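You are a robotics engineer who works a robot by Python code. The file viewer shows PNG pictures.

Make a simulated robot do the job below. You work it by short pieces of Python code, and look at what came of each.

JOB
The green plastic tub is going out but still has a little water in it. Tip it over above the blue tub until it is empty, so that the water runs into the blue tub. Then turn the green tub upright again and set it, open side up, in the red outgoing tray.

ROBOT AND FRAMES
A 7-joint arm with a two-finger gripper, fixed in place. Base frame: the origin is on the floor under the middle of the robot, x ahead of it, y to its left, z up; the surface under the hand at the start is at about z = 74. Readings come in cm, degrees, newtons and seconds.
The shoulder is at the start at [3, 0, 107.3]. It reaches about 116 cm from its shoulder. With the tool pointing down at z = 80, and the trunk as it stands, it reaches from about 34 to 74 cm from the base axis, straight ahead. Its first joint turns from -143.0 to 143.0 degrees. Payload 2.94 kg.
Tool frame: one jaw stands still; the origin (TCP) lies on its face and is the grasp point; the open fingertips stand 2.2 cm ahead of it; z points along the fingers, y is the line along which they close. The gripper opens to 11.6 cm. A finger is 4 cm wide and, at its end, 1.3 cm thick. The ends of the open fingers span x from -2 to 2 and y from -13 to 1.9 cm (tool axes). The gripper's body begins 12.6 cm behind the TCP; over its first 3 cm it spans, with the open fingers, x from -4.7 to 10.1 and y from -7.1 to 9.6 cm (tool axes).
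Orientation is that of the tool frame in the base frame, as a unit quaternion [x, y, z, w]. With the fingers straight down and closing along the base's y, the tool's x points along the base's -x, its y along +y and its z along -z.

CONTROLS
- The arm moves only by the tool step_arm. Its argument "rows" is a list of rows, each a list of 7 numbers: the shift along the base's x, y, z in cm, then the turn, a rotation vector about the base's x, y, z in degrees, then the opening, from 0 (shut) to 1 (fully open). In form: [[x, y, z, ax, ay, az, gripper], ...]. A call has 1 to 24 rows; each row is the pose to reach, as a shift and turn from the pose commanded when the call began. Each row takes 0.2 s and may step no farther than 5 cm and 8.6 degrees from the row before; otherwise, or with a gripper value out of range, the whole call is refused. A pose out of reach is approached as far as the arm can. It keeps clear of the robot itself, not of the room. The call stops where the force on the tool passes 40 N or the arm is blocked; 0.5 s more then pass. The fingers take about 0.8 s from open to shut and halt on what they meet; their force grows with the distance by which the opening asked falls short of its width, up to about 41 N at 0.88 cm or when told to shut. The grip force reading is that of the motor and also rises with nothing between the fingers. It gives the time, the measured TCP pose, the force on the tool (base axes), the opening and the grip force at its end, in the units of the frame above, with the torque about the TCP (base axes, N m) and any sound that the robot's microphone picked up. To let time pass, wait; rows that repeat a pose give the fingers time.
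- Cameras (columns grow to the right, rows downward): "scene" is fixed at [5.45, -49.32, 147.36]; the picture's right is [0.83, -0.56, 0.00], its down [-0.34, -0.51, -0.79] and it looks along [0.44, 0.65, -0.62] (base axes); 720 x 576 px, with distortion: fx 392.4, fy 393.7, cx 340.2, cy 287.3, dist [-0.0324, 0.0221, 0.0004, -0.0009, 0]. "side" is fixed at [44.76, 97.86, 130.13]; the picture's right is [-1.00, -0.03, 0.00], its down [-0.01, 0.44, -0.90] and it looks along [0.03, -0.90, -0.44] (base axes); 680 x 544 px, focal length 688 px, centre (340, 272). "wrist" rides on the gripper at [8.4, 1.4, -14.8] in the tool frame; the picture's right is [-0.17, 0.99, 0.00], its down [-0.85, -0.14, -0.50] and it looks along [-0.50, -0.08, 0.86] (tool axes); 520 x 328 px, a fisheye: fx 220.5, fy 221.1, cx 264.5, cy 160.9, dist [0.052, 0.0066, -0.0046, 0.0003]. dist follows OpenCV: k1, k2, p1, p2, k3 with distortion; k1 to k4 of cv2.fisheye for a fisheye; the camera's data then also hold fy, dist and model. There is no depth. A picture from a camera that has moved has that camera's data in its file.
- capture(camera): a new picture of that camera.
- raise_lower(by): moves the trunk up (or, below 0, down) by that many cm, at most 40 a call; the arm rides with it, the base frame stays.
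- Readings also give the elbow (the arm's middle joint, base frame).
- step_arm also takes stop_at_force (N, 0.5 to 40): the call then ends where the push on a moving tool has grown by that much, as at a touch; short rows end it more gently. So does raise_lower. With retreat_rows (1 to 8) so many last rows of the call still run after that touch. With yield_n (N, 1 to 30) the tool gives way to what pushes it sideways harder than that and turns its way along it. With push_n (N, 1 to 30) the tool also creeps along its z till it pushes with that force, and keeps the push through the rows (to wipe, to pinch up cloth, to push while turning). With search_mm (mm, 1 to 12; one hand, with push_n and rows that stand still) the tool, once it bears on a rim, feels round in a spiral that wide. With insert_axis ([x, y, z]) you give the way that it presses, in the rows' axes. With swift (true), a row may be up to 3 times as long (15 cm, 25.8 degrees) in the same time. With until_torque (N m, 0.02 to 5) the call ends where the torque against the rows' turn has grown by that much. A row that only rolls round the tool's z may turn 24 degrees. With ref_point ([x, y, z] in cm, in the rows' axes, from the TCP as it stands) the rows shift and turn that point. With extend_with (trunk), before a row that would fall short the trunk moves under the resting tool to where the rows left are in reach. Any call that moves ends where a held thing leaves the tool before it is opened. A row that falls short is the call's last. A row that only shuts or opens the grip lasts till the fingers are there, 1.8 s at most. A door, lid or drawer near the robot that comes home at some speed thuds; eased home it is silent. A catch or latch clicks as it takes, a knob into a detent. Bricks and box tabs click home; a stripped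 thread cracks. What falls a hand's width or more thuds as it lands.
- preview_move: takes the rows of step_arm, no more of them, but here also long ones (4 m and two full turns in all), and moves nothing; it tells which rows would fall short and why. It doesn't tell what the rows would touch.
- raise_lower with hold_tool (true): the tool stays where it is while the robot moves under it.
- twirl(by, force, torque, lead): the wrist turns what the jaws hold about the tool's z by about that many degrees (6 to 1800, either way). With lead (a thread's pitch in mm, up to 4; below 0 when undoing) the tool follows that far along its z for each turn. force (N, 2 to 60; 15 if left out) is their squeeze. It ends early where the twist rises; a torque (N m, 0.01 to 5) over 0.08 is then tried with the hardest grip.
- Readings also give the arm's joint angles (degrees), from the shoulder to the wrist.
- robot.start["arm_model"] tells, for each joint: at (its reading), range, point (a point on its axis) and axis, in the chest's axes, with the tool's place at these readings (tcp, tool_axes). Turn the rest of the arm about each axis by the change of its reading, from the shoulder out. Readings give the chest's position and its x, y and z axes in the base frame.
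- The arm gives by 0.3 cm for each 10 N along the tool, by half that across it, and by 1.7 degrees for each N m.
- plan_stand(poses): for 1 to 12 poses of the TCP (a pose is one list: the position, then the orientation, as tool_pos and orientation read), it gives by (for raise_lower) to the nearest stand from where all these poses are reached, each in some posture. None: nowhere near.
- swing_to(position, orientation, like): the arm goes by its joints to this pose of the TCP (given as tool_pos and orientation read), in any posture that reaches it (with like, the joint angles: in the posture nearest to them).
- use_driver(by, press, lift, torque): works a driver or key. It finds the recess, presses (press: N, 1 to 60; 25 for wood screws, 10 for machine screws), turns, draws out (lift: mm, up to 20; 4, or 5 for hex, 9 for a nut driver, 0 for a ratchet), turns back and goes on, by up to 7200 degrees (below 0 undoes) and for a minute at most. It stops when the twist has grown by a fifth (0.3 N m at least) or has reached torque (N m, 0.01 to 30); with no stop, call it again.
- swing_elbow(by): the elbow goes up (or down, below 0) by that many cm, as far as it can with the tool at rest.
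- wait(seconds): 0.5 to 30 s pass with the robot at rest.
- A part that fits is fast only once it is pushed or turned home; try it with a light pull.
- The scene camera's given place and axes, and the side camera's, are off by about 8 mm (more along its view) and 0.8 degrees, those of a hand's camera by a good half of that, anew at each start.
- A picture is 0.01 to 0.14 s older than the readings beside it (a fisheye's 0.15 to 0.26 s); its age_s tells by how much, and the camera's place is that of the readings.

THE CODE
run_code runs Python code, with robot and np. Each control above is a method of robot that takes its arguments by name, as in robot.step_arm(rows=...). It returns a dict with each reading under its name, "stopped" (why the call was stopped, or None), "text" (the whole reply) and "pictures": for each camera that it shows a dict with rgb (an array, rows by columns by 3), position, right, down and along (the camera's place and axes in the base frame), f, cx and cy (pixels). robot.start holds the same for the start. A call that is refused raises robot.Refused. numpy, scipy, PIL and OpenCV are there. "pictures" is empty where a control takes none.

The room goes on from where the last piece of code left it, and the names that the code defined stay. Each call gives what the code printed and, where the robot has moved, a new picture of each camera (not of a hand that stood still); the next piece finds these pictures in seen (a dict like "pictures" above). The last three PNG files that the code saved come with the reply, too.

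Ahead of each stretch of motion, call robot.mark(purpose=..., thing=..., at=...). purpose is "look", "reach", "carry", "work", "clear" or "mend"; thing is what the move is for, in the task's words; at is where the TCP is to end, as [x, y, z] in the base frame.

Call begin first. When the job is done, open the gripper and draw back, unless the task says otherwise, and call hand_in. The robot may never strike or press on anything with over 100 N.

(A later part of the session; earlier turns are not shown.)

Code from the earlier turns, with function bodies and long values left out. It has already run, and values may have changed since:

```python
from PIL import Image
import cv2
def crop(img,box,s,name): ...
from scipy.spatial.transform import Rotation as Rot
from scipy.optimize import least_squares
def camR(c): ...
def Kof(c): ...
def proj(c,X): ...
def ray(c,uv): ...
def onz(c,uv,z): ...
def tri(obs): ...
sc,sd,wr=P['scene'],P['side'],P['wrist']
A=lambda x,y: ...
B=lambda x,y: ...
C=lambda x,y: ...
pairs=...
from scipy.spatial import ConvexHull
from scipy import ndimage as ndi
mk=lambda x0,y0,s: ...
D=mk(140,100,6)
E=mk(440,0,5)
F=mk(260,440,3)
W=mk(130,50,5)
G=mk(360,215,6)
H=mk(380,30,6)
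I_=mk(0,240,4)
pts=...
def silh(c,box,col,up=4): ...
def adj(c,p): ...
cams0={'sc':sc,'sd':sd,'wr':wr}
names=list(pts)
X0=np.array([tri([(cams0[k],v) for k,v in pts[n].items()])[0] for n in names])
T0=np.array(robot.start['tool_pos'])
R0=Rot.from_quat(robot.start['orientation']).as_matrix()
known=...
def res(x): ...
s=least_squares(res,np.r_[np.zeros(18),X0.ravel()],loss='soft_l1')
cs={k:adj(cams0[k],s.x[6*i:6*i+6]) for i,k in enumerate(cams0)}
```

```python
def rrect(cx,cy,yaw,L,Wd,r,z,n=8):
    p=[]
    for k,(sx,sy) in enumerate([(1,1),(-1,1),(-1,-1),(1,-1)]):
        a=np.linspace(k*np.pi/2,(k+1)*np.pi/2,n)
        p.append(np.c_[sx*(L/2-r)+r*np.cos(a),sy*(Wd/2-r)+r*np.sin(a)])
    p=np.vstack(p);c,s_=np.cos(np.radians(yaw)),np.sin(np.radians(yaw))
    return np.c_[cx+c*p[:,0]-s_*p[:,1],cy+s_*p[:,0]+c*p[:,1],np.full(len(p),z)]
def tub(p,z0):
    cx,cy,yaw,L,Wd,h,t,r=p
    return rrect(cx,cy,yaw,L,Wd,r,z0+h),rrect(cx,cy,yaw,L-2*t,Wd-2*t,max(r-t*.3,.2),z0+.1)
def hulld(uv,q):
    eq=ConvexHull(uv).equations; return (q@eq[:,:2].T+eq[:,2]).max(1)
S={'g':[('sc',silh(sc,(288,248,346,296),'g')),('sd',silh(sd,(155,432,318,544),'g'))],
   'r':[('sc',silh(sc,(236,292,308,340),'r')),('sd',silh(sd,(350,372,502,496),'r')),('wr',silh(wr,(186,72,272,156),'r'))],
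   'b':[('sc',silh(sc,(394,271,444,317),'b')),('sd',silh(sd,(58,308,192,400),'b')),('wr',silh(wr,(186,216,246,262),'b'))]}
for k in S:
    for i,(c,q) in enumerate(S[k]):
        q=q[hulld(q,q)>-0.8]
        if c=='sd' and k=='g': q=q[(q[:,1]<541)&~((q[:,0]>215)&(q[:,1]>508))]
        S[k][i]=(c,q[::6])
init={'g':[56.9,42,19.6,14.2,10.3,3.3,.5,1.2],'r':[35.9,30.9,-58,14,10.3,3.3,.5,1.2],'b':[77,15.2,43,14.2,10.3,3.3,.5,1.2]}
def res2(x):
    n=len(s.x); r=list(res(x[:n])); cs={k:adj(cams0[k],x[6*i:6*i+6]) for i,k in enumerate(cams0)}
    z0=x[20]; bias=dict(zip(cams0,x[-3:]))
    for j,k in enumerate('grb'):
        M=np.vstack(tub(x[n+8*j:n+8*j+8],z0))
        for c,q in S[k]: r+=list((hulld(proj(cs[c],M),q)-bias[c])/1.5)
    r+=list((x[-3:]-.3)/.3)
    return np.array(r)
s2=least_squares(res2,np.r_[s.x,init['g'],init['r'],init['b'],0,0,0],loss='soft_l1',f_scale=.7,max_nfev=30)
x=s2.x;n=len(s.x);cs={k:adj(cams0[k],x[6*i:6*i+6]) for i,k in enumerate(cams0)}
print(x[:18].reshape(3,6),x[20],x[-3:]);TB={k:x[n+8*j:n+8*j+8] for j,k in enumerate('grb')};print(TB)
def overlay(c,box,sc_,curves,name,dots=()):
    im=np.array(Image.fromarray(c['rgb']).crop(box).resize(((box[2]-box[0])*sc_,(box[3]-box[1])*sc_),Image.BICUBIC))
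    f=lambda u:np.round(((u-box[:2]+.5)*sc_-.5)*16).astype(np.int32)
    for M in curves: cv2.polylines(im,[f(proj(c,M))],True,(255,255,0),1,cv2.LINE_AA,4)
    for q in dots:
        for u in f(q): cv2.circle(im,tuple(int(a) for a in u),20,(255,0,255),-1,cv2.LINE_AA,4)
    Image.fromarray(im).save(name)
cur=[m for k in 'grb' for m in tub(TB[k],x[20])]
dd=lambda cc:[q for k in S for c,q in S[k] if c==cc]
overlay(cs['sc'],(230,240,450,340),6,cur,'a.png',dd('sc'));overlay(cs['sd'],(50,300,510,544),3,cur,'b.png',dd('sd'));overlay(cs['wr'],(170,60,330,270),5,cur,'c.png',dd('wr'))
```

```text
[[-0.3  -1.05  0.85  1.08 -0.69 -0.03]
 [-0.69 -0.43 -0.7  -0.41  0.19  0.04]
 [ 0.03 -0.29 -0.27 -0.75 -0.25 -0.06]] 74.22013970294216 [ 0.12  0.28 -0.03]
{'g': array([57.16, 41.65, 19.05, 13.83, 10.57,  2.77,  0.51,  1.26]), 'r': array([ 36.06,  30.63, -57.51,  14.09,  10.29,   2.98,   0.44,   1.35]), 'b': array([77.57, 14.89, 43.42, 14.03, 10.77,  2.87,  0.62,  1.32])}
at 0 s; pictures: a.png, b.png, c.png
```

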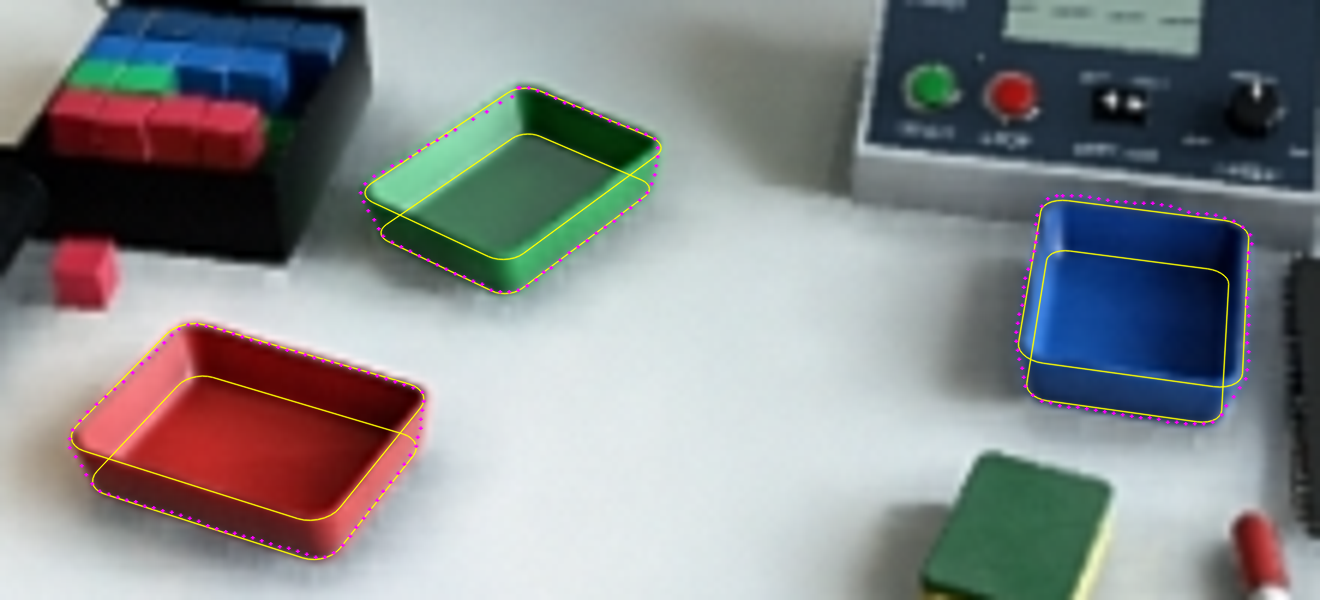

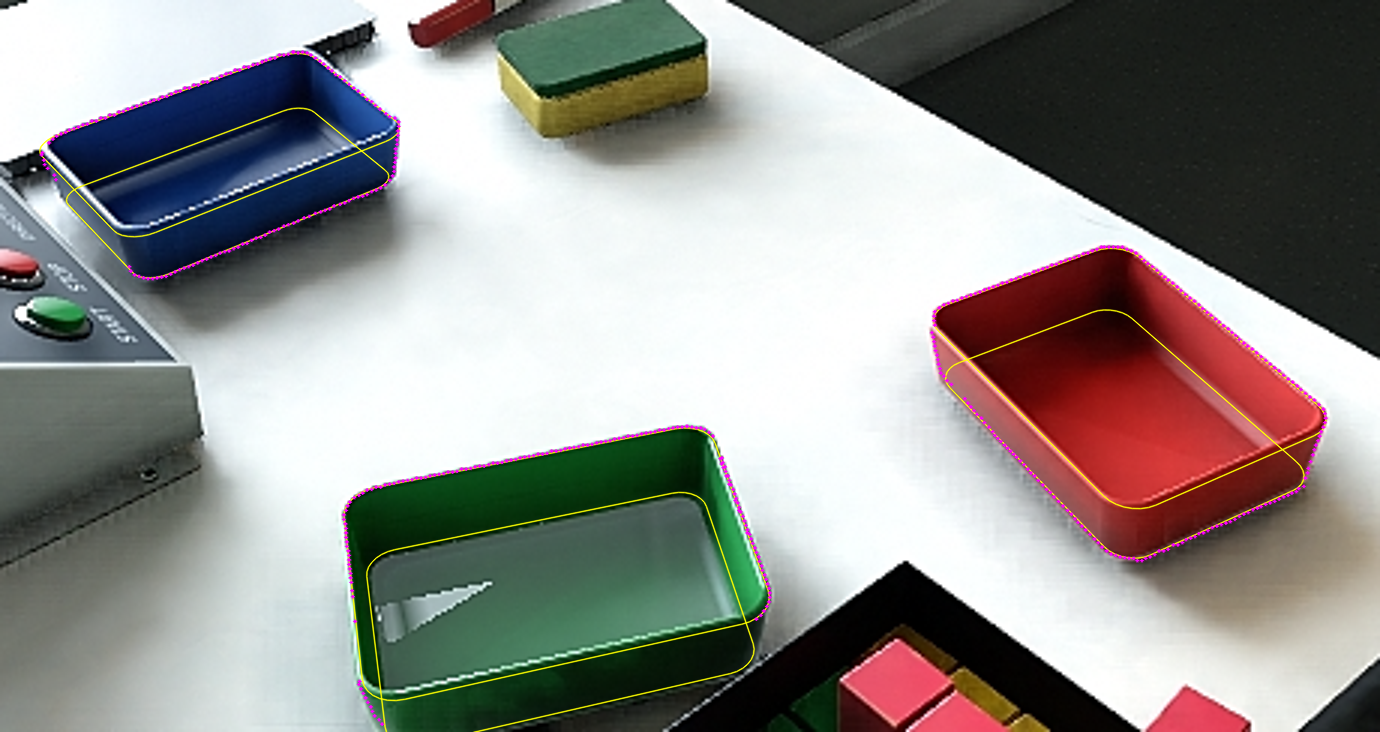

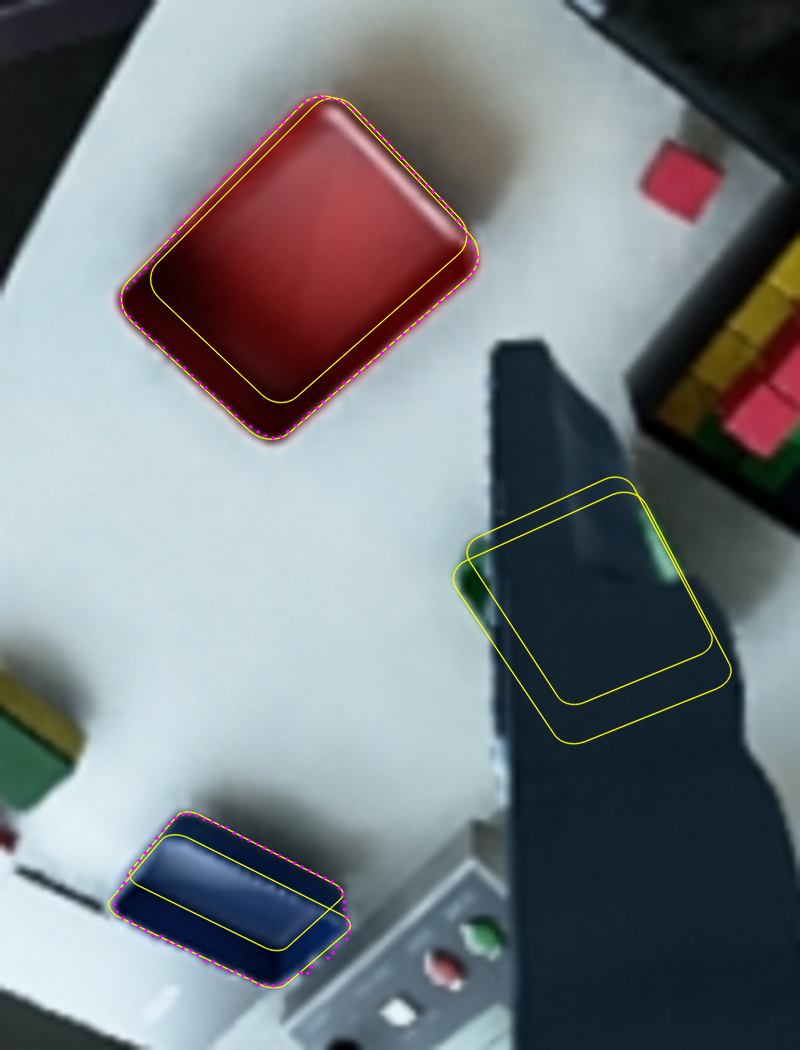

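```python
rimpts={'g':[('sd',np.array([B(170,649),B(260,627),B(400,595),B(520,568),B(620,546)]))],
'r':[('sd',np.array([B(920,196),B(1000,281),B(1080,365),B(1135,396),B(1200,376),B(1300,335),B(1380,302)]))],
'b':[('sd',np.array([C(290,391),C(330,438),C(420,456),C(520,417),C(620,377),C(700,346)]))]}
def res3(x):
    n=len(s.x); r=list(res(x[:n])); cs={k:adj(cams0[k],x[6*i:6*i+6]) for i,k in enumerate(cams0)}
    z0=x[20]; bias=x[-9:].reshape(3,3)
    for j,k in enumerate('grb'):
        top,bot=tub(x[n+8*j:n+8*j+8],z0);M=np.vstack([top,bot])
        for c,q in S[k]: r+=list((hulld(proj(cs[c],M),q)-bias[j,list(cams0).index(c)])/2)
        for c,q in rimpts[k]: r+=list(hulld(proj(cs[c],top),q)/.4)
    r+=list(((bias-.1)/[.5,.2,.4]).ravel())
    return np.array(r)
s3=least_squares(res3,np.r_[s2.x[:-3],np.zeros(9)],loss='soft_l1',f_scale=.7,max_nfev=30)
x=s3.x;cs={k:adj(cams0[k],x[6*i:6*i+6]) for i,k in enumerate(cams0)}
CAL=dict(zip(['scene','side','wrist'],x[:18].reshape(3,6)));Z0=x[20]
print(CAL,Z0,x[-9:]);TB={k:x[n+8*j:n+8*j+8] for j,k in enumerate('grb')};print(TB)
def inT(k,X):
    p=TB[k];return (X-[p[0],p[1],Z0])@Rot.from_euler('z',p[2],degrees=True).as_matrix()
for z in(.2,.4,.6,.8): print(z,inT('g',onz(cs['sd'],[B(200,452),B(350,420),B(520,385)],Z0+z))[:,1])
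for a,b in [(D(645,670),E(172,778)),(D(640,682),E(195,810))]:
    X,e=tri([(cs['sc'],a),(cs['sd'],b)]);print((X-T0)@R0,e)
# moving finger's edge on the plane tool x=+2
for uv in [(120,164),(132,167),(143,195),(142,218),(137,226),(138,290),(107,178),(88,250),(82,310),(120,308),(268,128),(279,128),(293,146),(272,200),(273,320)]:
    d=ray(cs['wr'],uv)[0]@R0;o=(cs['wr']['position']-T0)@R0
    print(uv,o+d*(2-o[0])/d[0],o+d*(-2-o[0])/d[0])
for uv in [D(555,698),D(540,685),D(542,650),D(500,520),D(440,320),D(556,675)]:
    d=ray(cs['sc'],uv)[0]@R0;o=(cs['sc']['position']-T0)@R0
    print(o+d*(2-o[0])/d[0])
im=(255*(wr['rgb']/255.)**.55).astype(np.uint8);crop(im,(40,110,400,328),4,'a.png')
cur=[m for k in 'grb' for m in tub(TB[k],Z0)]
overlay(cs['sd'],(50,300,510,544),3,cur,'b.png')
```

```text
{'scene': array([-0.57, -0.98,  0.28,  1.28, -1.04, -0.04]), 'side': array([-0.61, -0.31, -0.48, -0.3 ,  0.06, -0.03]), 'wrist': array([-0.01, -0.36, -0.3 , -0.51, -0.49,  0.02])} 74.23232594125135 [-0.07  0.11  0.1  -0.27  0.11 -0.19  0.71  0.08  0.07]
{'g': array([57.3 , 41.85, 19.1 , 13.82, 10.32,  3.02,  0.48,  1.08]), 'r': array([ 36.21,  30.79, -57.61,  14.06,  10.39,   3.01,   0.43,   1.32]), 'b': array([77.65, 15.13, 43.17, 13.75, 10.34,  3.2 ,  0.63,  0.66])}
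0.2 [-4.57 -4.6  -4.59]
0.4 [-4.35 -4.38 -4.37]
0.6 [-4.12 -4.16 -4.15]
0.8 [-3.9  -3.94 -3.92]
[ -1.88 -13.06  -0.45] [np.float64(0.054750696773492126), np.float64(0.05475069677348595)]
[ -1.55 -12.8    0.11] [np.float64(0.10390391491827891), np.float64(0.10390391491826281)]
(120, 164) [  2.   -12.32  -0.86] [ -2.   -20.76   7.72]
(132, 167) [  2.   -10.42  -1.77] [ -2.   -17.64   6.23]
(143, 195) [ 2.   -7.25 -5.55] [ -2.   -12.47   0.06]
(142, 218) [ 2.   -6.29 -7.49] [ -2.   -10.9   -3.12]
(137, 226) [ 2.   -6.32 -8.05] [ -2.   -10.94  -4.02]
(138, 290) [  2.    -4.64 -11.33] [-2.   -8.2  -9.39]
(107, 178) [  2.   -12.28  -2.9 ] [ -2.   -20.69   4.38]
(88, 250) [ 2.   -8.68 -9.66] [ -2.   -14.8   -6.66]
(82, 310) [  2.    -6.93 -12.58] [ -2.   -11.94 -11.42]
(120, 308) [  2.    -5.11 -12.14] [ -2.    -8.98 -10.71]
(268, 128) [2.   0.05 1.27] [-2.   -0.54 11.2 ]
(279, 128) [2.   0.88 0.95] [-2.    0.82 10.68]
(293, 146) [ 2.    1.6  -2.25] [-2.    1.99  5.45]
(272, 200) [ 2.    0.19 -7.03] [-2.   -0.3  -2.36]
(273, 320) [  2.     0.14 -12.18] [ -2.    -0.38 -10.78]
[  2.   -14.02  -0.74]
[  2.   -12.49  -0.64]
[  2.   -13.46  -2.39]
[  2.   -11.19  -6.49]
[  2.    -8.32 -12.79]
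[  2.   -14.6   -1.87]
at 0 s; pictures: a.png, b.png
```

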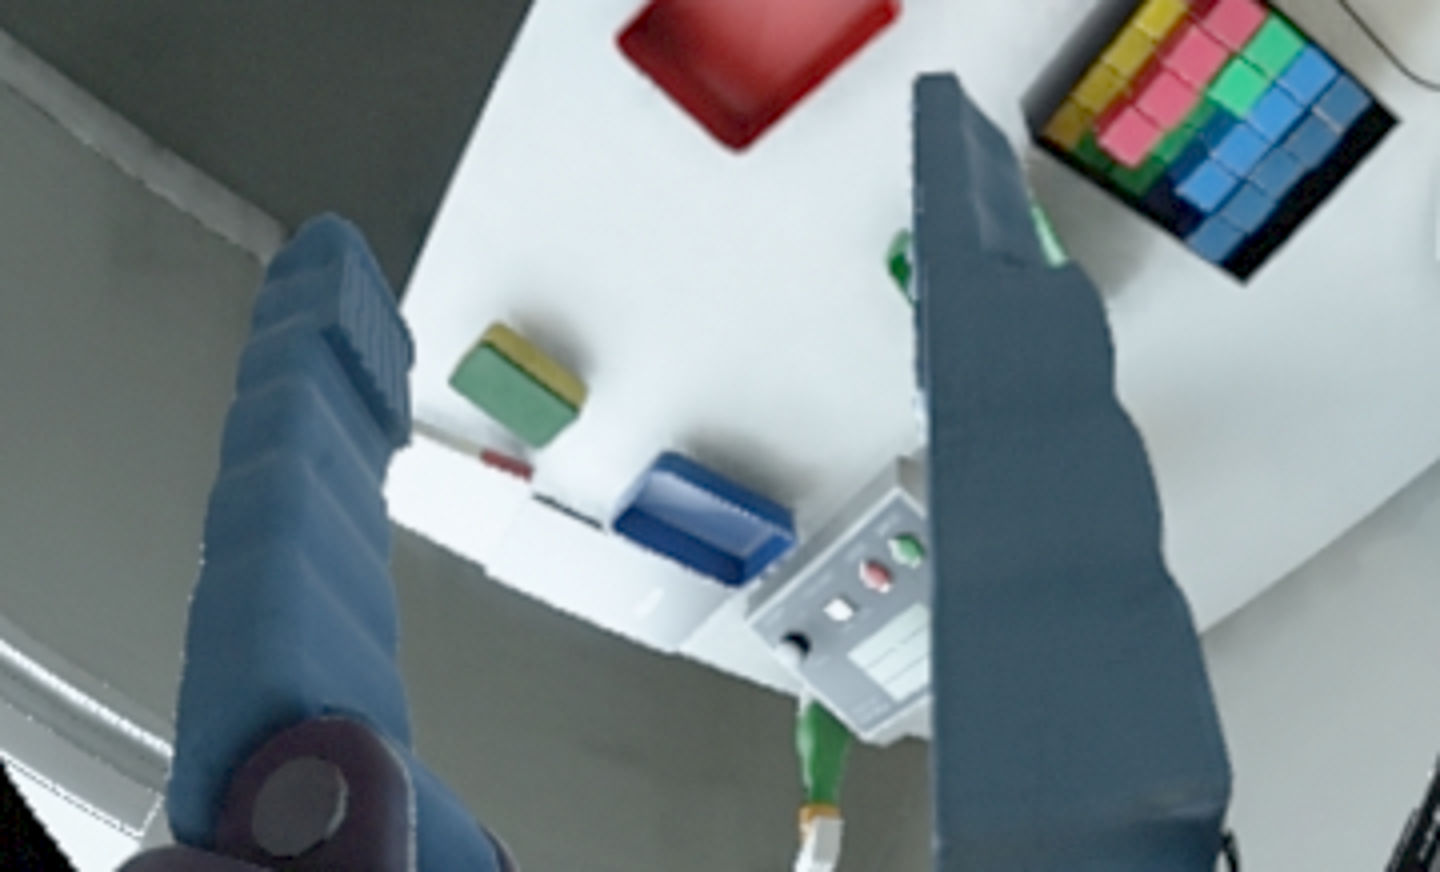

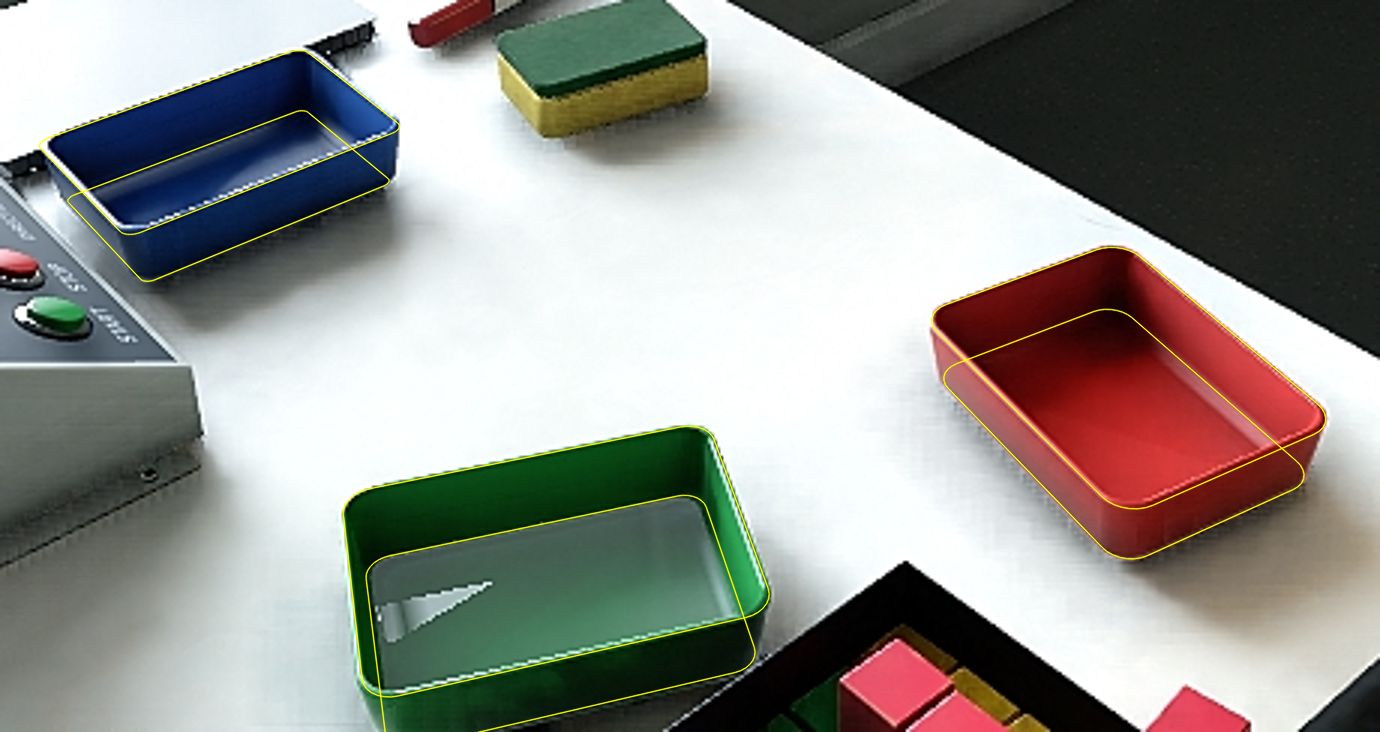

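```python
known=known[:3]
def full(y): return np.r_[y[:n],np.concatenate([np.r_[y[n+3*j:n+3*j+3],y[n+9:n+14]] for j in range(3)]),y[-9:]]
y0=np.r_[s3.x[:n],TB['g'][:3],TB['r'][:3],TB['b'][:3],13.9,10.2,3.2,.45,1.2,s3.x[-9:]]
s4=least_squares(lambda y:res3(full(y)),y0,max_nfev=25)
x=full(s4.x);cs={k:adj(cams0[k],x[6*i:6*i+6]) for i,k in enumerate(cams0)}
CAL=dict(zip(['scene','side','wrist'],x[:18].reshape(3,6)));Z0=x[20]
print(s4.status,s4.cost,CAL,Z0,x[-9:]);TB={k:x[n+8*j:n+8*j+8] for j,k in enumerate('grb')};print(TB)
cur=[m for k in 'grb' for m in tub(TB[k],Z0)]
overlay(cs['sd'],(50,300,510,544),3,cur,'b.png')
Rz=lambda a:Rot.from_euler('z',a,degrees=True);Ry=lambda a:Rot.from_euler('y',a,degrees=True);Rx=lambda a:Rot.from_euler('x',a,degrees=True)
RD=Rot.from_quat([0,1,0,0])
def tilt(th,phi): return Rot.from_rotvec(np.radians(th)*np.array([-np.sin(np.radians(phi)),np.cos(np.radians(phi)),0]))
def toolpose(Rt,ref,at,g):  # tub rotation, a point in the tub frame, where it is to be
    return np.array(at)+Rt.apply(g[0]-np.array(ref)),Rt*g[1]
pl=lambda p:list(map(float,np.r_[p[0],p[1].as_quat()]))
for side in(1,-1):
  for al in(0,15,25):
    for psi in(-50,-20,10,40,70):
        g=(np.array([0,side*5.1,3.2]),Rx(-8*side)*Ry(-al)*RD);lip=[6.6,-4.8*side,3.2];phi=-55*side
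        ps=[toolpose(Rz(19),[0,0,0],[57.3,41.8,74.1],g)]+[toolpose(Rz(psi)*tilt(th,phi),lip,[77,15,z],g) for th,z in[(10,83),(30,82),(60,80),(105,79)]]+[toolpose(Rz(-57.5),[0,0,0],[36.2,30.8,76],g)]
        r=robot.plan_stand(poses=[pl(p) for p in ps])
        print(side,al,psi,np.array([np.hypot(*(p[0]-26.3*p[1].apply([0,0,1]))[:2]) for p in ps]).round(),r['text'][:110])
```

```text
2 72.6739357535823 {'scene': array([-0.36, -0.38,  0.62,  1.19, -0.87, -0.16]), 'side': array([-0.53, -0.07, -0.39, -0.26,  0.14,  0.1 ]), 'wrist': array([ 0.39, -0.05, -0.17, -0.46, -0.3 , -0.03])} 74.29298561959605 [-0.15 -0.08  0.1  -0.17  0.26 -0.03  0.61  0.04 -0.01]
{'g': array([57.43, 42.24, 19.3 , 13.86, 10.37,  3.1 ,  0.5 ,  1.16]), 'r': array([ 36.42,  31.19, -58.18,  13.86,  10.37,   3.1 ,   0.5 ,   1.16]), 'b': array([77.82, 15.41, 43.26, 13.86, 10.37,  3.1 ,  0.5 ,  1.16])}
1 0 -50 [74. 85. 81. 75. 73. 56.] by: None
1 0 -20 [74. 81. 81. 83. 88. 56.] by: None
1 0 10 [74. 75. 80. 90. 99. 56.] by: None
1 0 40 [ 74.  71.  80.  93. 106.  56.] by: None
1 0 70 [ 74.  68.  78.  93. 107.  56.] by: None
1 15 -50 [68. 83. 77. 71. 67. 57.] by: None
1 15 -20 [68. 75. 75. 77. 83. 57.] by: None
1 15 10 [68. 69. 74. 84. 96. 57.] by: None
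1 15 40 [ 68.  64.  74.  89. 104.  57.] by: None
1 15 70 [ 68.  65.  75.  91. 108.  57.] by: None
1 25 -50 [64. 81. 76. 68. 64. 58.] by: None
1 25 -20 [64. 72. 71. 73. 79. 58.] by: None
1 25 10 [64. 64. 69. 79. 93. 58.] by: None
1 25 40 [ 64.  61.  70.  85. 102.  58.] by: None
1 25 70 [ 64.  63.  73.  89. 107.  58.] by: None
-1 0 -50 [ 69.  68.  78.  93. 107.  39.] by: None
-1 0 -20 [ 69.  70.  80.  93. 106.  39.] by: None
-1 0 10 [ 69.  75.  80.  90. 100.  39.] by: None
-1 0 40 [69. 80. 81. 84. 89. 39.] by: None
-1 0 70 [69. 85. 81. 76. 74. 39.] by: None
-1 15 -50 [ 62.  65.  75.  91. 108.  41.] by: None
-1 15 -20 [ 62.  64.  74.  89. 105.  41.] by: None
-1 15 10 [62. 68. 74. 84. 96. 41.] by: None
-1 15 40 [62. 75. 75. 78. 84. 41.] by: None
-1 15 70 [62. 82. 77. 71. 68. 41.] by: None
-1 25 -50 [ 58.  63.  73.  89. 107.  42.] by: None
-1 25 -20 [ 58.  60.  70.  85. 103.  42.] by: None
-1 25 10 [58. 64. 69. 80. 93. 42.] by: None
-1 25 40 [58. 72. 71. 73. 80. 42.] by: None
-1 25 70 [58. 81. 75. 68. 65. 42.] by: None
at 0 s; pictures: scene, wrist, side, b.png
```

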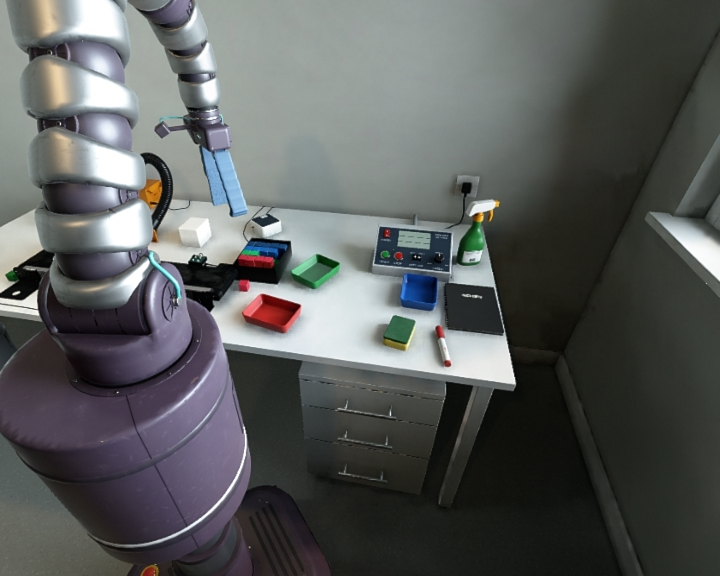

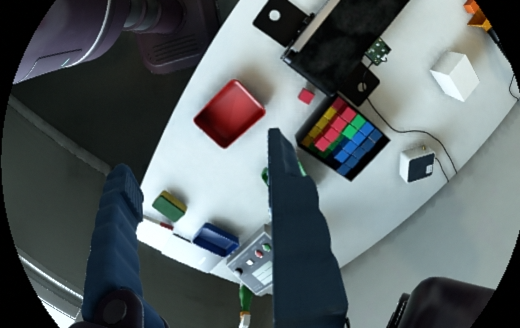

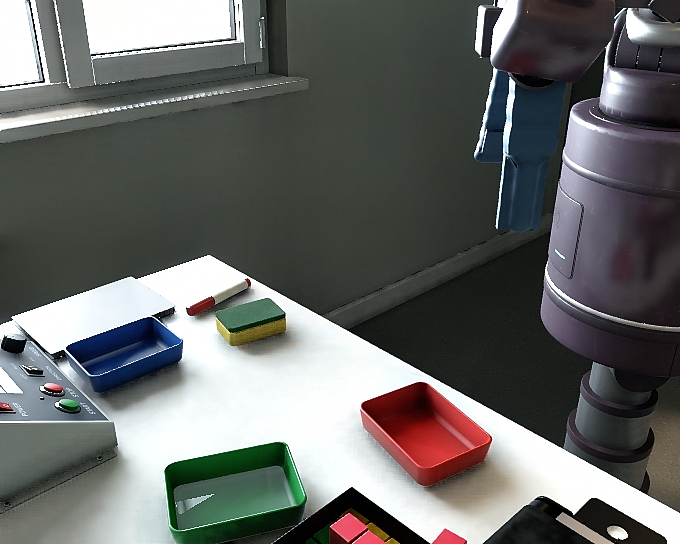

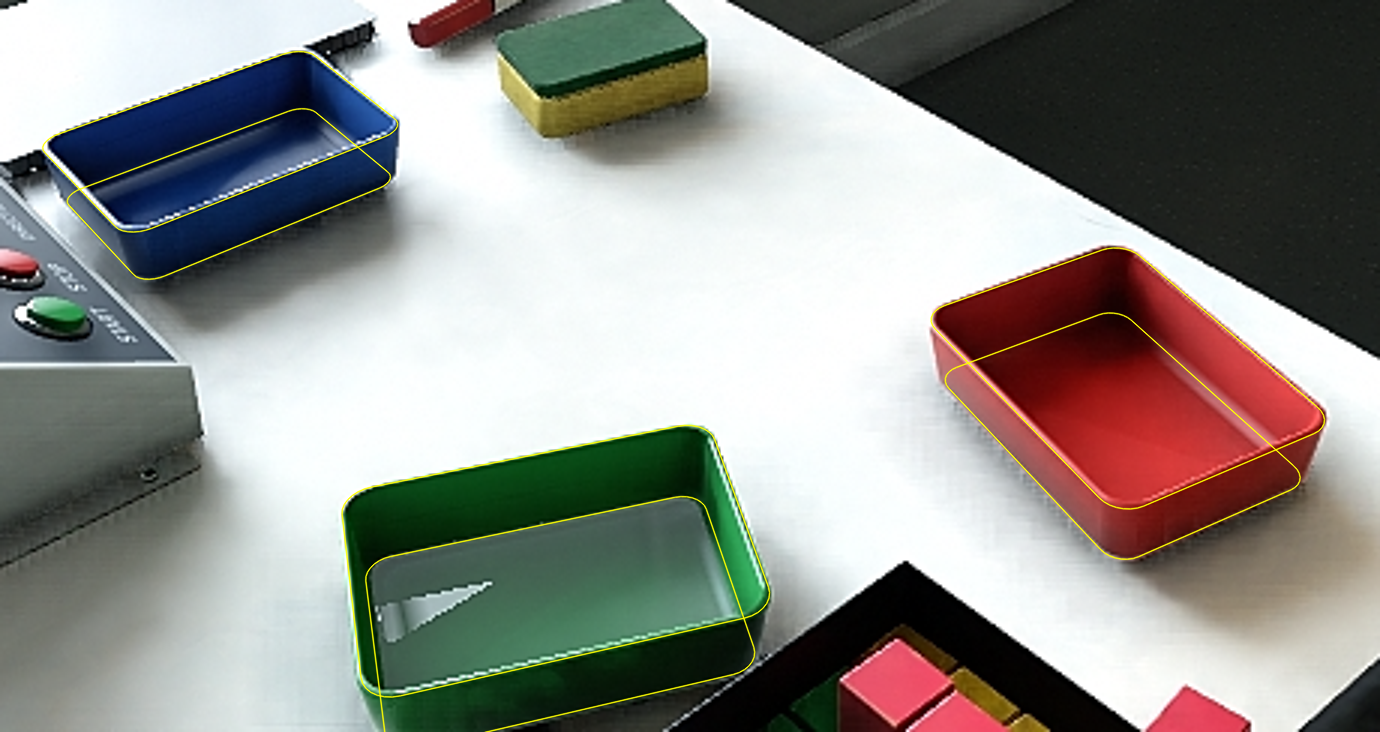

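```python
LEAN=8.5
Rg=Ry(-LEAN)*Rz(-90)*RD
print(Rg.as_matrix().T)
g=(np.array([-6.7,0,3.1]),Rg);lip=np.array([6.5,4.85,3.1])
for phi in(50,60,68):
    for psi in(43,55,65,75):
        ps=[toolpose(Rz(19),[0,0,0],[57.4,42.2,74.2],g)]+[toolpose(Rz(psi)*tilt(th,phi),lip,[77,14.5,z],g) for th,z in[(10,83),(30,82),(60,80.5),(100,80)]]+[toolpose(Rz(122),[0,0,0],[36.4,31.2,76],g)]
        r=robot.plan_stand(poses=[pl(p) for p in ps])
        Wc=np.array([p[0]-26.3*p[1].apply([0,0,1]) for p in ps])
        print(phi,psi,np.hypot(Wc[:,0],Wc[:,1]).round(),Wc[4],r['text'][:110],[robot.plan_stand(poses=[pl(p)])['by'] for p in ps])
```

```text
[[-0.    1.   -0.  ]
 [ 0.99  0.    0.15]
 [ 0.15  0.   -0.99]]
50 43 [61. 68. 69. 72. 78. 48.] [65.57 42.11 89.96] by: None [0.0, 0.0, 0.0, 0.0, None, 0.0]
50 55 [61. 70. 68. 69. 72. 48.] [60.08 39.13 89.96] by: -20.0 [0.0, 0.0, 0.0, 0.0, -20.0, 0.0]
50 65 [61. 72. 69. 66. 67. 48.] [56.06 35.81 89.96] by: -10.0 [0.0, 0.0, 0.0, 0.0, -10.0, 0.0]
50 75 [61. 75. 69. 64. 62. 48.] [52.67 31.85 89.96] by: 0.0 [0.0, 0.0, 0.0, 0.0, 0.0, 0.0]
60 43 [61. 67. 66. 67. 70. 48.] [58.68 38.83 88.03] by: -20.0 [0.0, 0.0, 0.0, 0.0, -20.0, 0.0]
60 55 [61. 69. 66. 64. 64. 48.] [54.03 34.49 88.03] by: 0.0 [0.0, 0.0, 0.0, 0.0, 0.0, 0.0]
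60 65 [61. 71. 66. 61. 59. 48.] [50.9  30.2  88.03] by: 0.0 [0.0, 0.0, 0.0, 0.0, 0.0, 0.0]
60 75 [61. 74. 67. 59. 55. 48.] [48.57 25.43 88.03] by: 0.0 [0.0, 0.0, 0.0, 0.0, 0.0, 0.0]
68 43 [61. 66. 64. 63. 64. 48.] [54.05 35.15 86.22] by: -10.0 [0.0, 0.0, 0.0, 0.0, -10.0, 0.0]
68 55 [61. 69. 64. 60. 58. 48.] [50.25 29.93 86.22] by: 0.0 [0.0, 0.0, 0.0, 0.0, 0.0, 0.0]
68 65 [61. 71. 65. 58. 54. 48.] [47.98 25.05 86.22] by: 0.0 [0.0, 0.0, 0.0, 0.0, 0.0, 0.0]
68 75 [61. 74. 66. 57. 51. 48.] [46.59 19.85 86.22] by: 0.0 [0.0, 0.0, 0.0, 0.0, 0.0, 0.0]
at 0 s; pictures: scene, wrist, side
```

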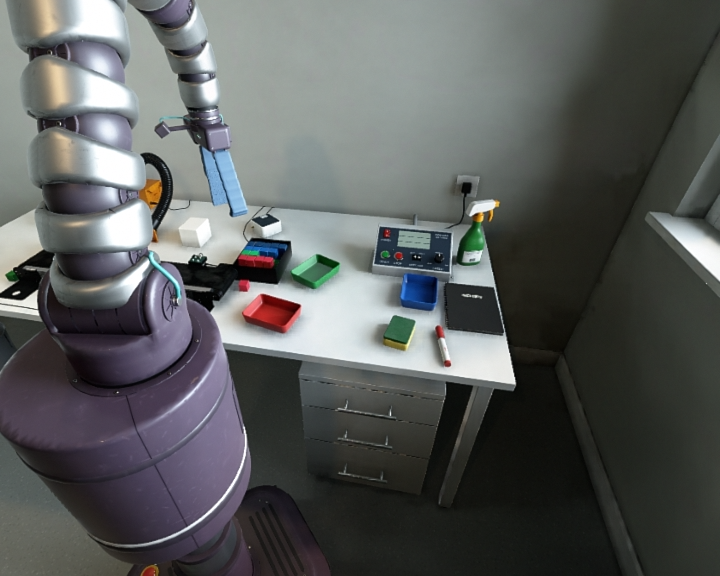

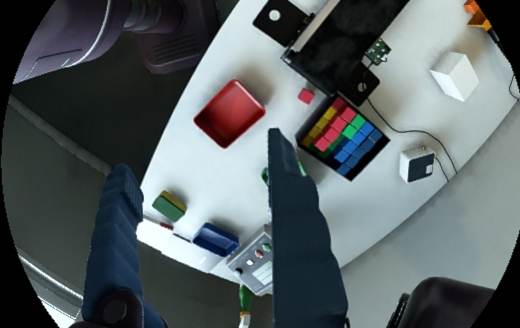

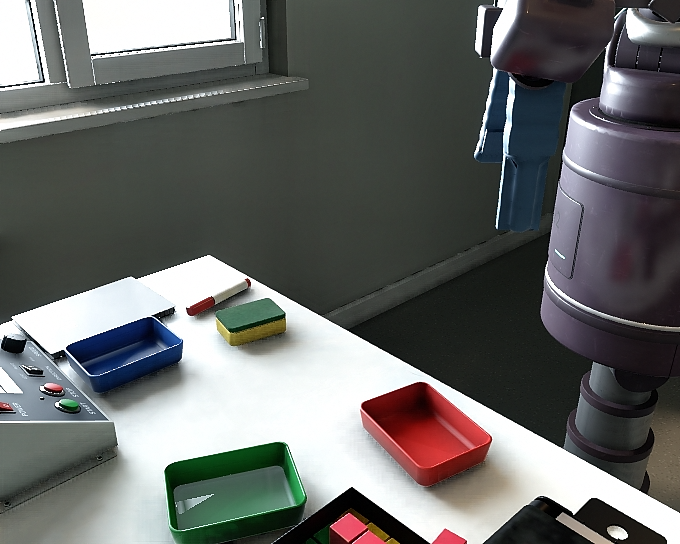

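```python
CMD=(T0.copy(),Rot.from_matrix(R0))
def rows_of(poses,grip):
    gs=np.broadcast_to(grip,len(poses))
    return [list(map(float,np.r_[p[0]-CMD[0],np.degrees((p[1]*CMD[1].inv()).as_rotvec()),q])) for p,q in zip(poses,gs)]
for phi,psi0,psi1 in[(60,55,55),(60,58,58),(60,55,65),(55,58,70)]:
    ps=[toolpose(Rz(19),[0,0,0],[57.4,42.2,z],g) for z in(82,74.2,82)]+[toolpose(Rz(38),[0,0,0],[63,22,82],g)]
    po=[toolpose(Rz(psi0+(psi1-psi0)*th/105)*tilt(th,phi),lip,[77.5,14.2,z],g) for th,z in[(0,83),(30,82),(60,80.5),(85,80),(108,80.5)]]
    ps+=po+po[-2:0:-1]+[toolpose(Rz(85),[0,0,0],[60,18,84],g)]+[toolpose(Rz(122),[0,0,0],[36.4,31.2,z],g) for z in(81,75.5)]
    r=robot.preview_move(rows=rows_of(ps,.3));print(phi,psi0,psi1,r['text'])
```

```text
60 55 55 would fall short: row 9 (row 9: joint 2 at its end (1 is at the shoulder); short by 1.4 cm and 7.0 degrees; another posture of the arm reaches the last pose; with extend_with the robot looks for a place from which the rows are in reach)
60 58 58 would fall short: row 9 (row 9: joint 2 at its end (1 is at the shoulder); short by 0.8 cm and 4.0 degrees; another posture of the arm reaches the last pose; with extend_with the robot looks for a place from which the rows are in reach)
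60 55 65 every row is in reach
55 58 70 every row is in reach
at 0 s; pictures: scene, wrist, side
```

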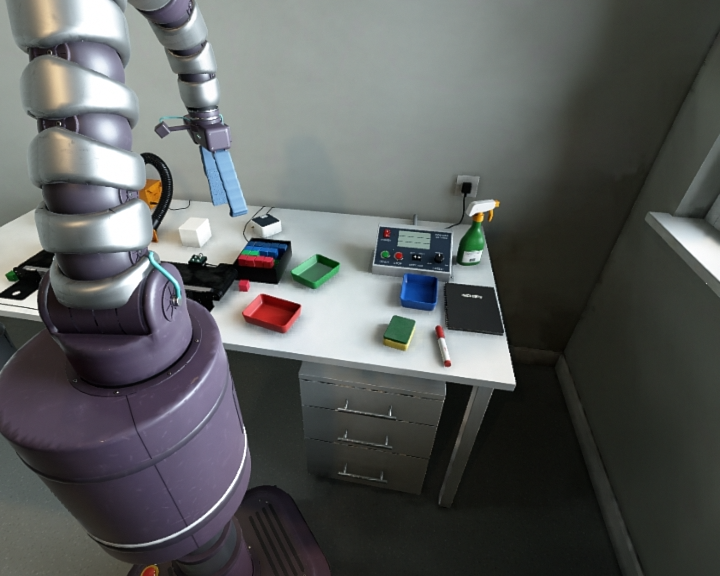

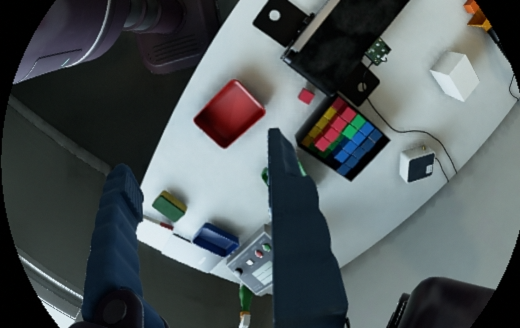

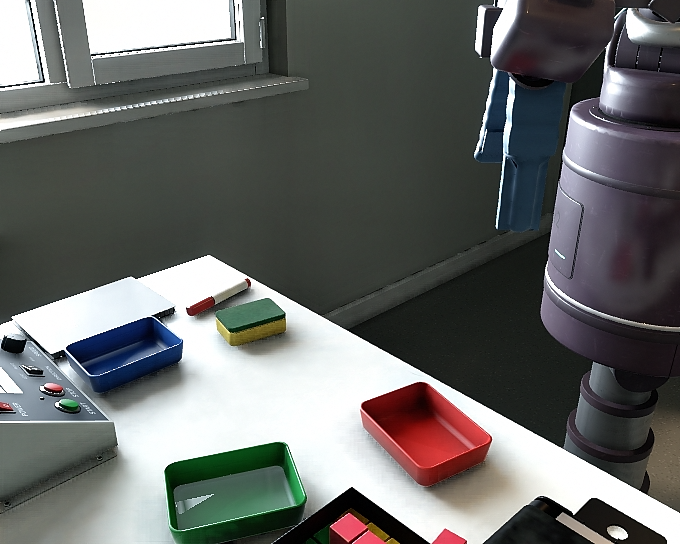

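```python
from scipy.spatial.transform import Slerp
LOG=[]
def go(poses,grip,**kw):
    global CMD,last
    r=robot.step_arm(rows=rows_of(poses,grip),**kw);last=r
    CMD=(np.array(poses[-1][0]),poses[-1][1]) if not r['stopped'] else (np.array(r['tool_pos']),Rot.from_quat(r['orientation']))
    print(r['text']);print('err',np.array(r['tool_pos'])-poses[-1][0],np.degrees((Rot.from_quat(r['orientation'])*poses[-1][1].inv()).as_rotvec()))
    return r
def ease(N): t=np.arange(1,N+1)/N; return t*t*(3-2*t)
def bez(Ps,t):
    Ps=[np.array(p,float) for p in Ps]
    while len(Ps)>1: Ps=[(1-t)*a+t*b for a,b in zip(Ps,Ps[1:])]
    return Ps[0]
def path(goal,N,via=()):
    sl=Slerp([0,1],Rot.concatenate([CMD[1],goal[1]]))
    return [(bez([CMD[0],*via,goal[0]],t),sl(t)) for t in ease(N)]
gp=toolpose(Rz(19.2),[0,0,0],[57.3,42.1,74.2],g)
pre=(gp[0]+gp[1].apply([0,.7,-6.5]),gp[1])
robot.mark(purpose='reach',thing='green plastic tub',at=list(map(float,pre[0])))
go(path(pre,15,[pre[0]+[-2,-.7,12]]),np.linspace(.95,.25,15));
```

```text
clock: 3.6
tool_pos: [50.77, 39.62, 83.66]
orientation: [0.576, 0.814, 0.06, 0.043]
contact_force: [-0.1, 0.6, -0.8]
wrist_torque: [0.03, -0.02, 0.0]
width: 2.89
gripper_force: 0.0
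joint angles: [-30.1, 21.0, -10.7, 18.8, 9.4, 11.0, 112.8]
elbow: [35.56, 29.74, 132.11]
joints allow a turn about the tool's z of: [60.0, -290.0]
trunk travel left (down, up): [-25.1, 23.9]
chest position: [0.25, 0.17, 115.66]
chest axes: [[1.0, 0.0, -0.0018], [0.0, 1.0, -0.0016], [0.0018, 0.0016, 1.0]]
err [ 0.05 -0.19 -0.17] [-0.06  0.01  0.23]
at 4 s; pictures: scene, wrist, side
```

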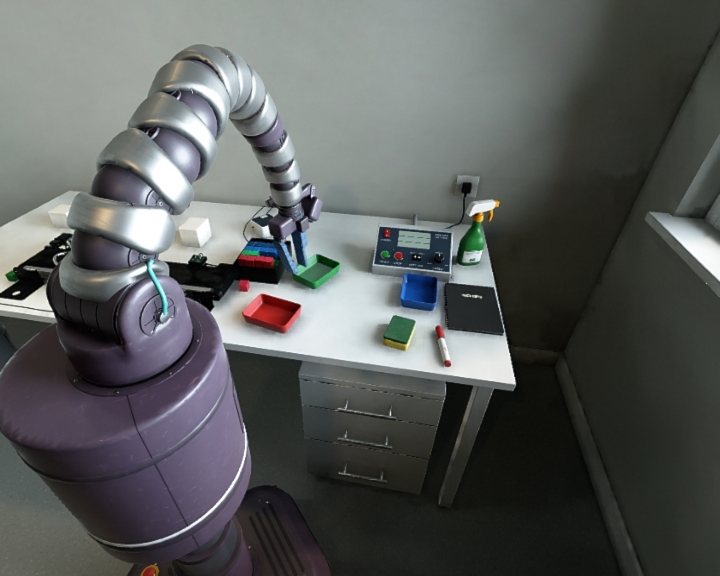

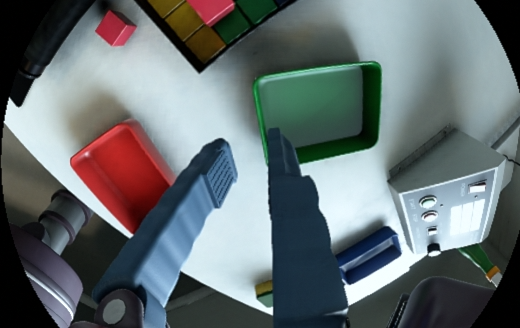

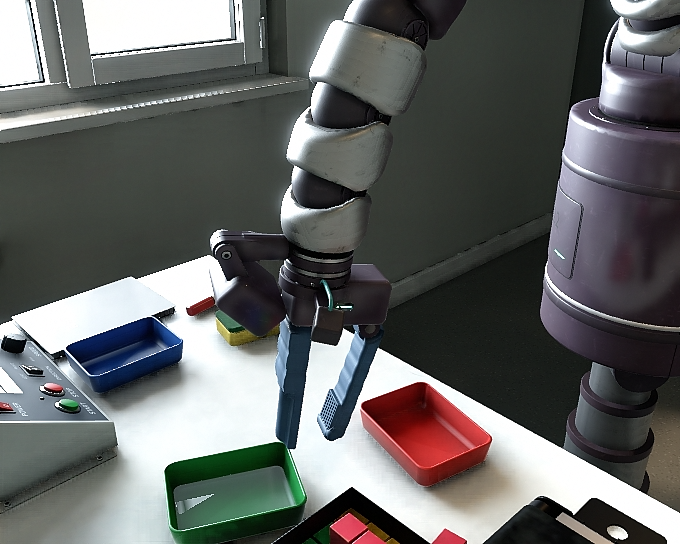

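```python
P1=dict(seen);T1=np.array(last['tool_pos']);R1=Rot.from_quat(last['orientation']).as_matrix()
def wadj(c,R,p=None):
    p=CAL['wrist'] if p is None else p
    M=R@R0.T; return adj(c,np.r_[M@p[:3],M@p[3:]])
w1=wadj(P1['wrist'],R1);sd1=adj(P1['side'],CAL['side']);sc1=adj(P1['scene'],CAL['scene'])
face=np.array([[-2,0,2.2],[2,0,2.2],[2,0,-4],[-2,0,-4]])
ff=[T1+face@R1.T]
overlay(w1,(180,45,400,215),6,cur+ff,'a.png');overlay(sd1,(250,330,390,470),7,cur+ff,'b.png');overlay(sc1,(260,220,350,300),10,cur+ff,'c.png')
```

```text
at 4 s; pictures: a.png, b.png, c.png
```

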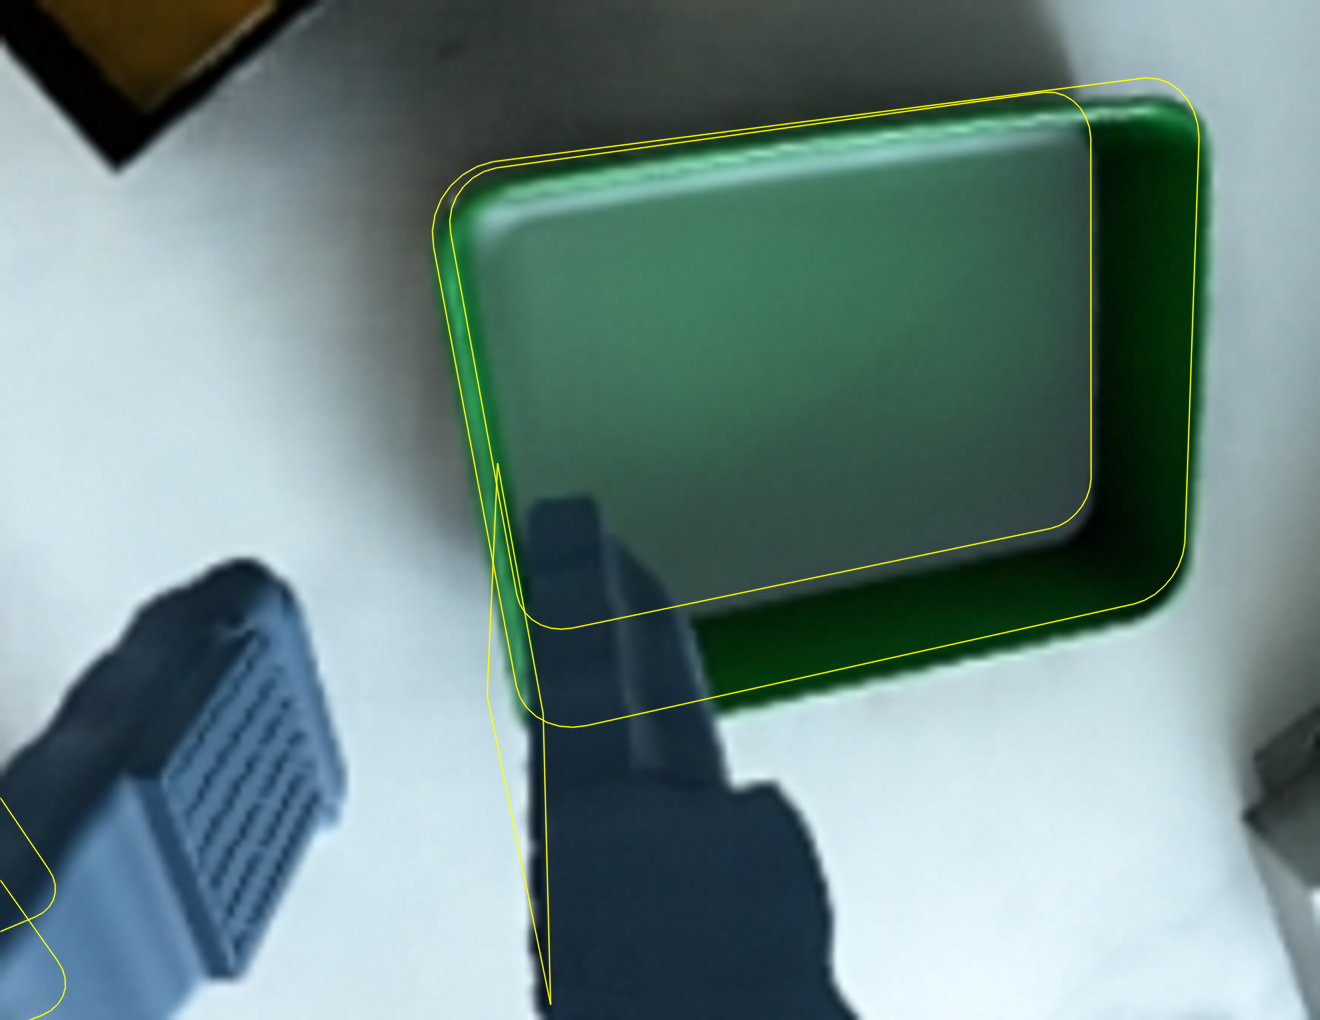

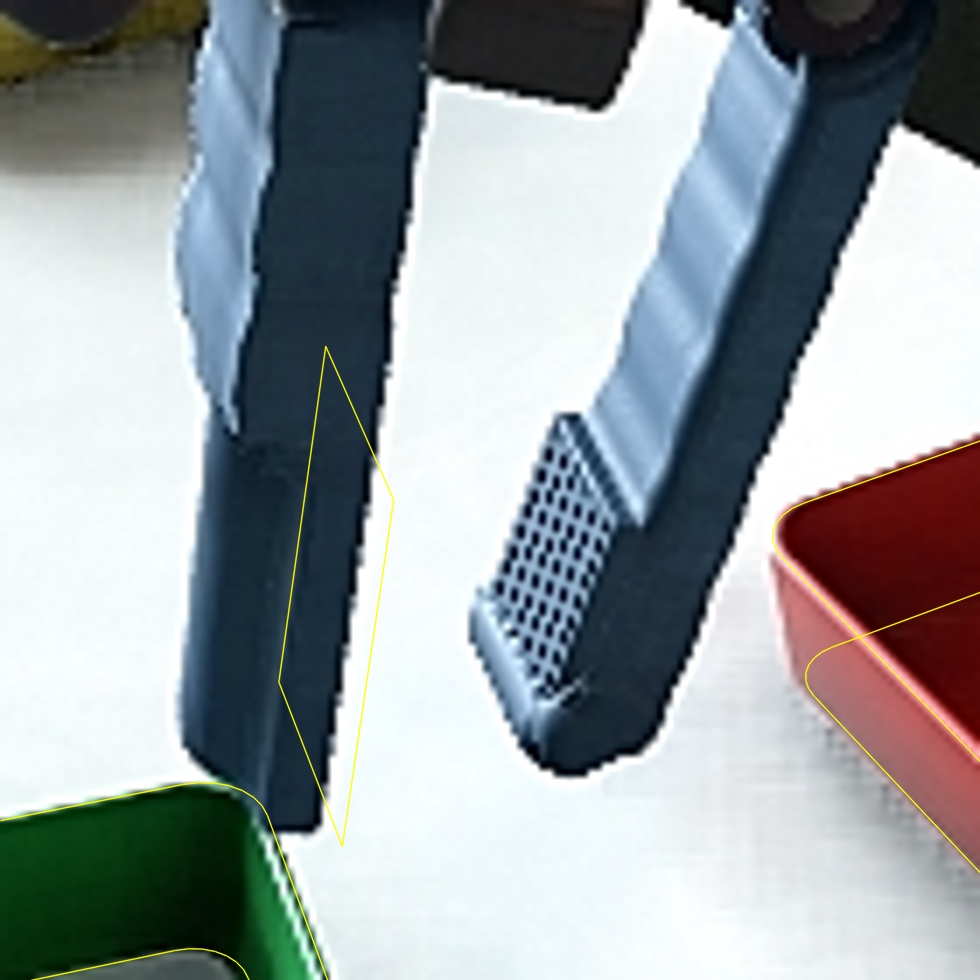

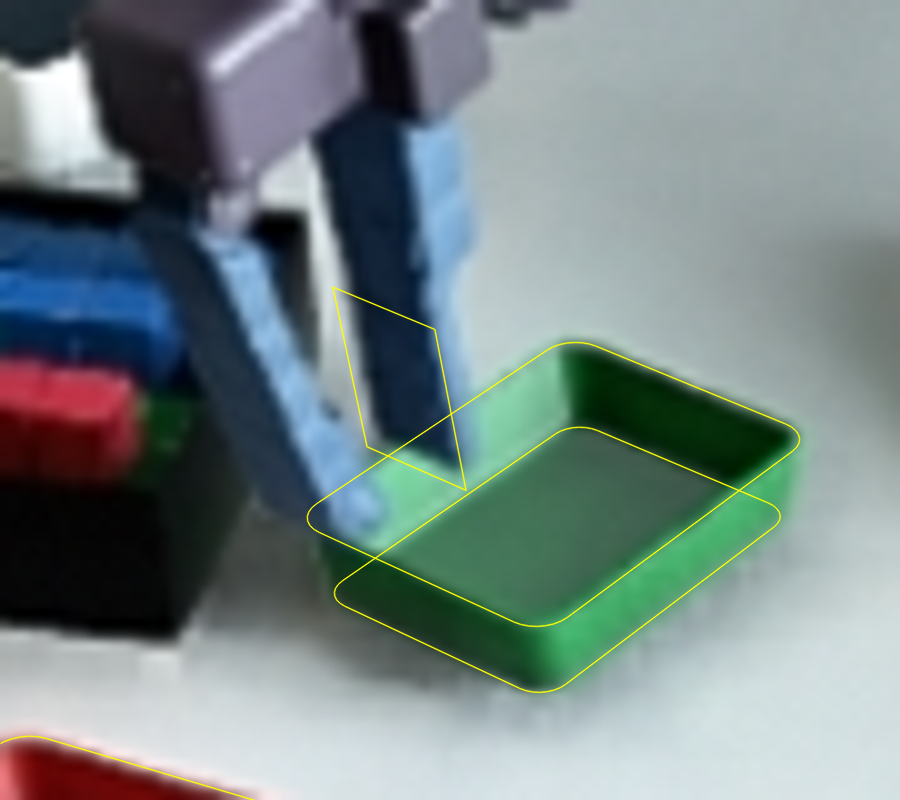

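```python
crop(P1['wrist']['rgb'],(320,160,480,300),7,'a.png');crop(P1['wrist']['rgb'],(60,0,260,240),5,'b.png')
```

```text
at 4 s; pictures: a.png, b.png
```

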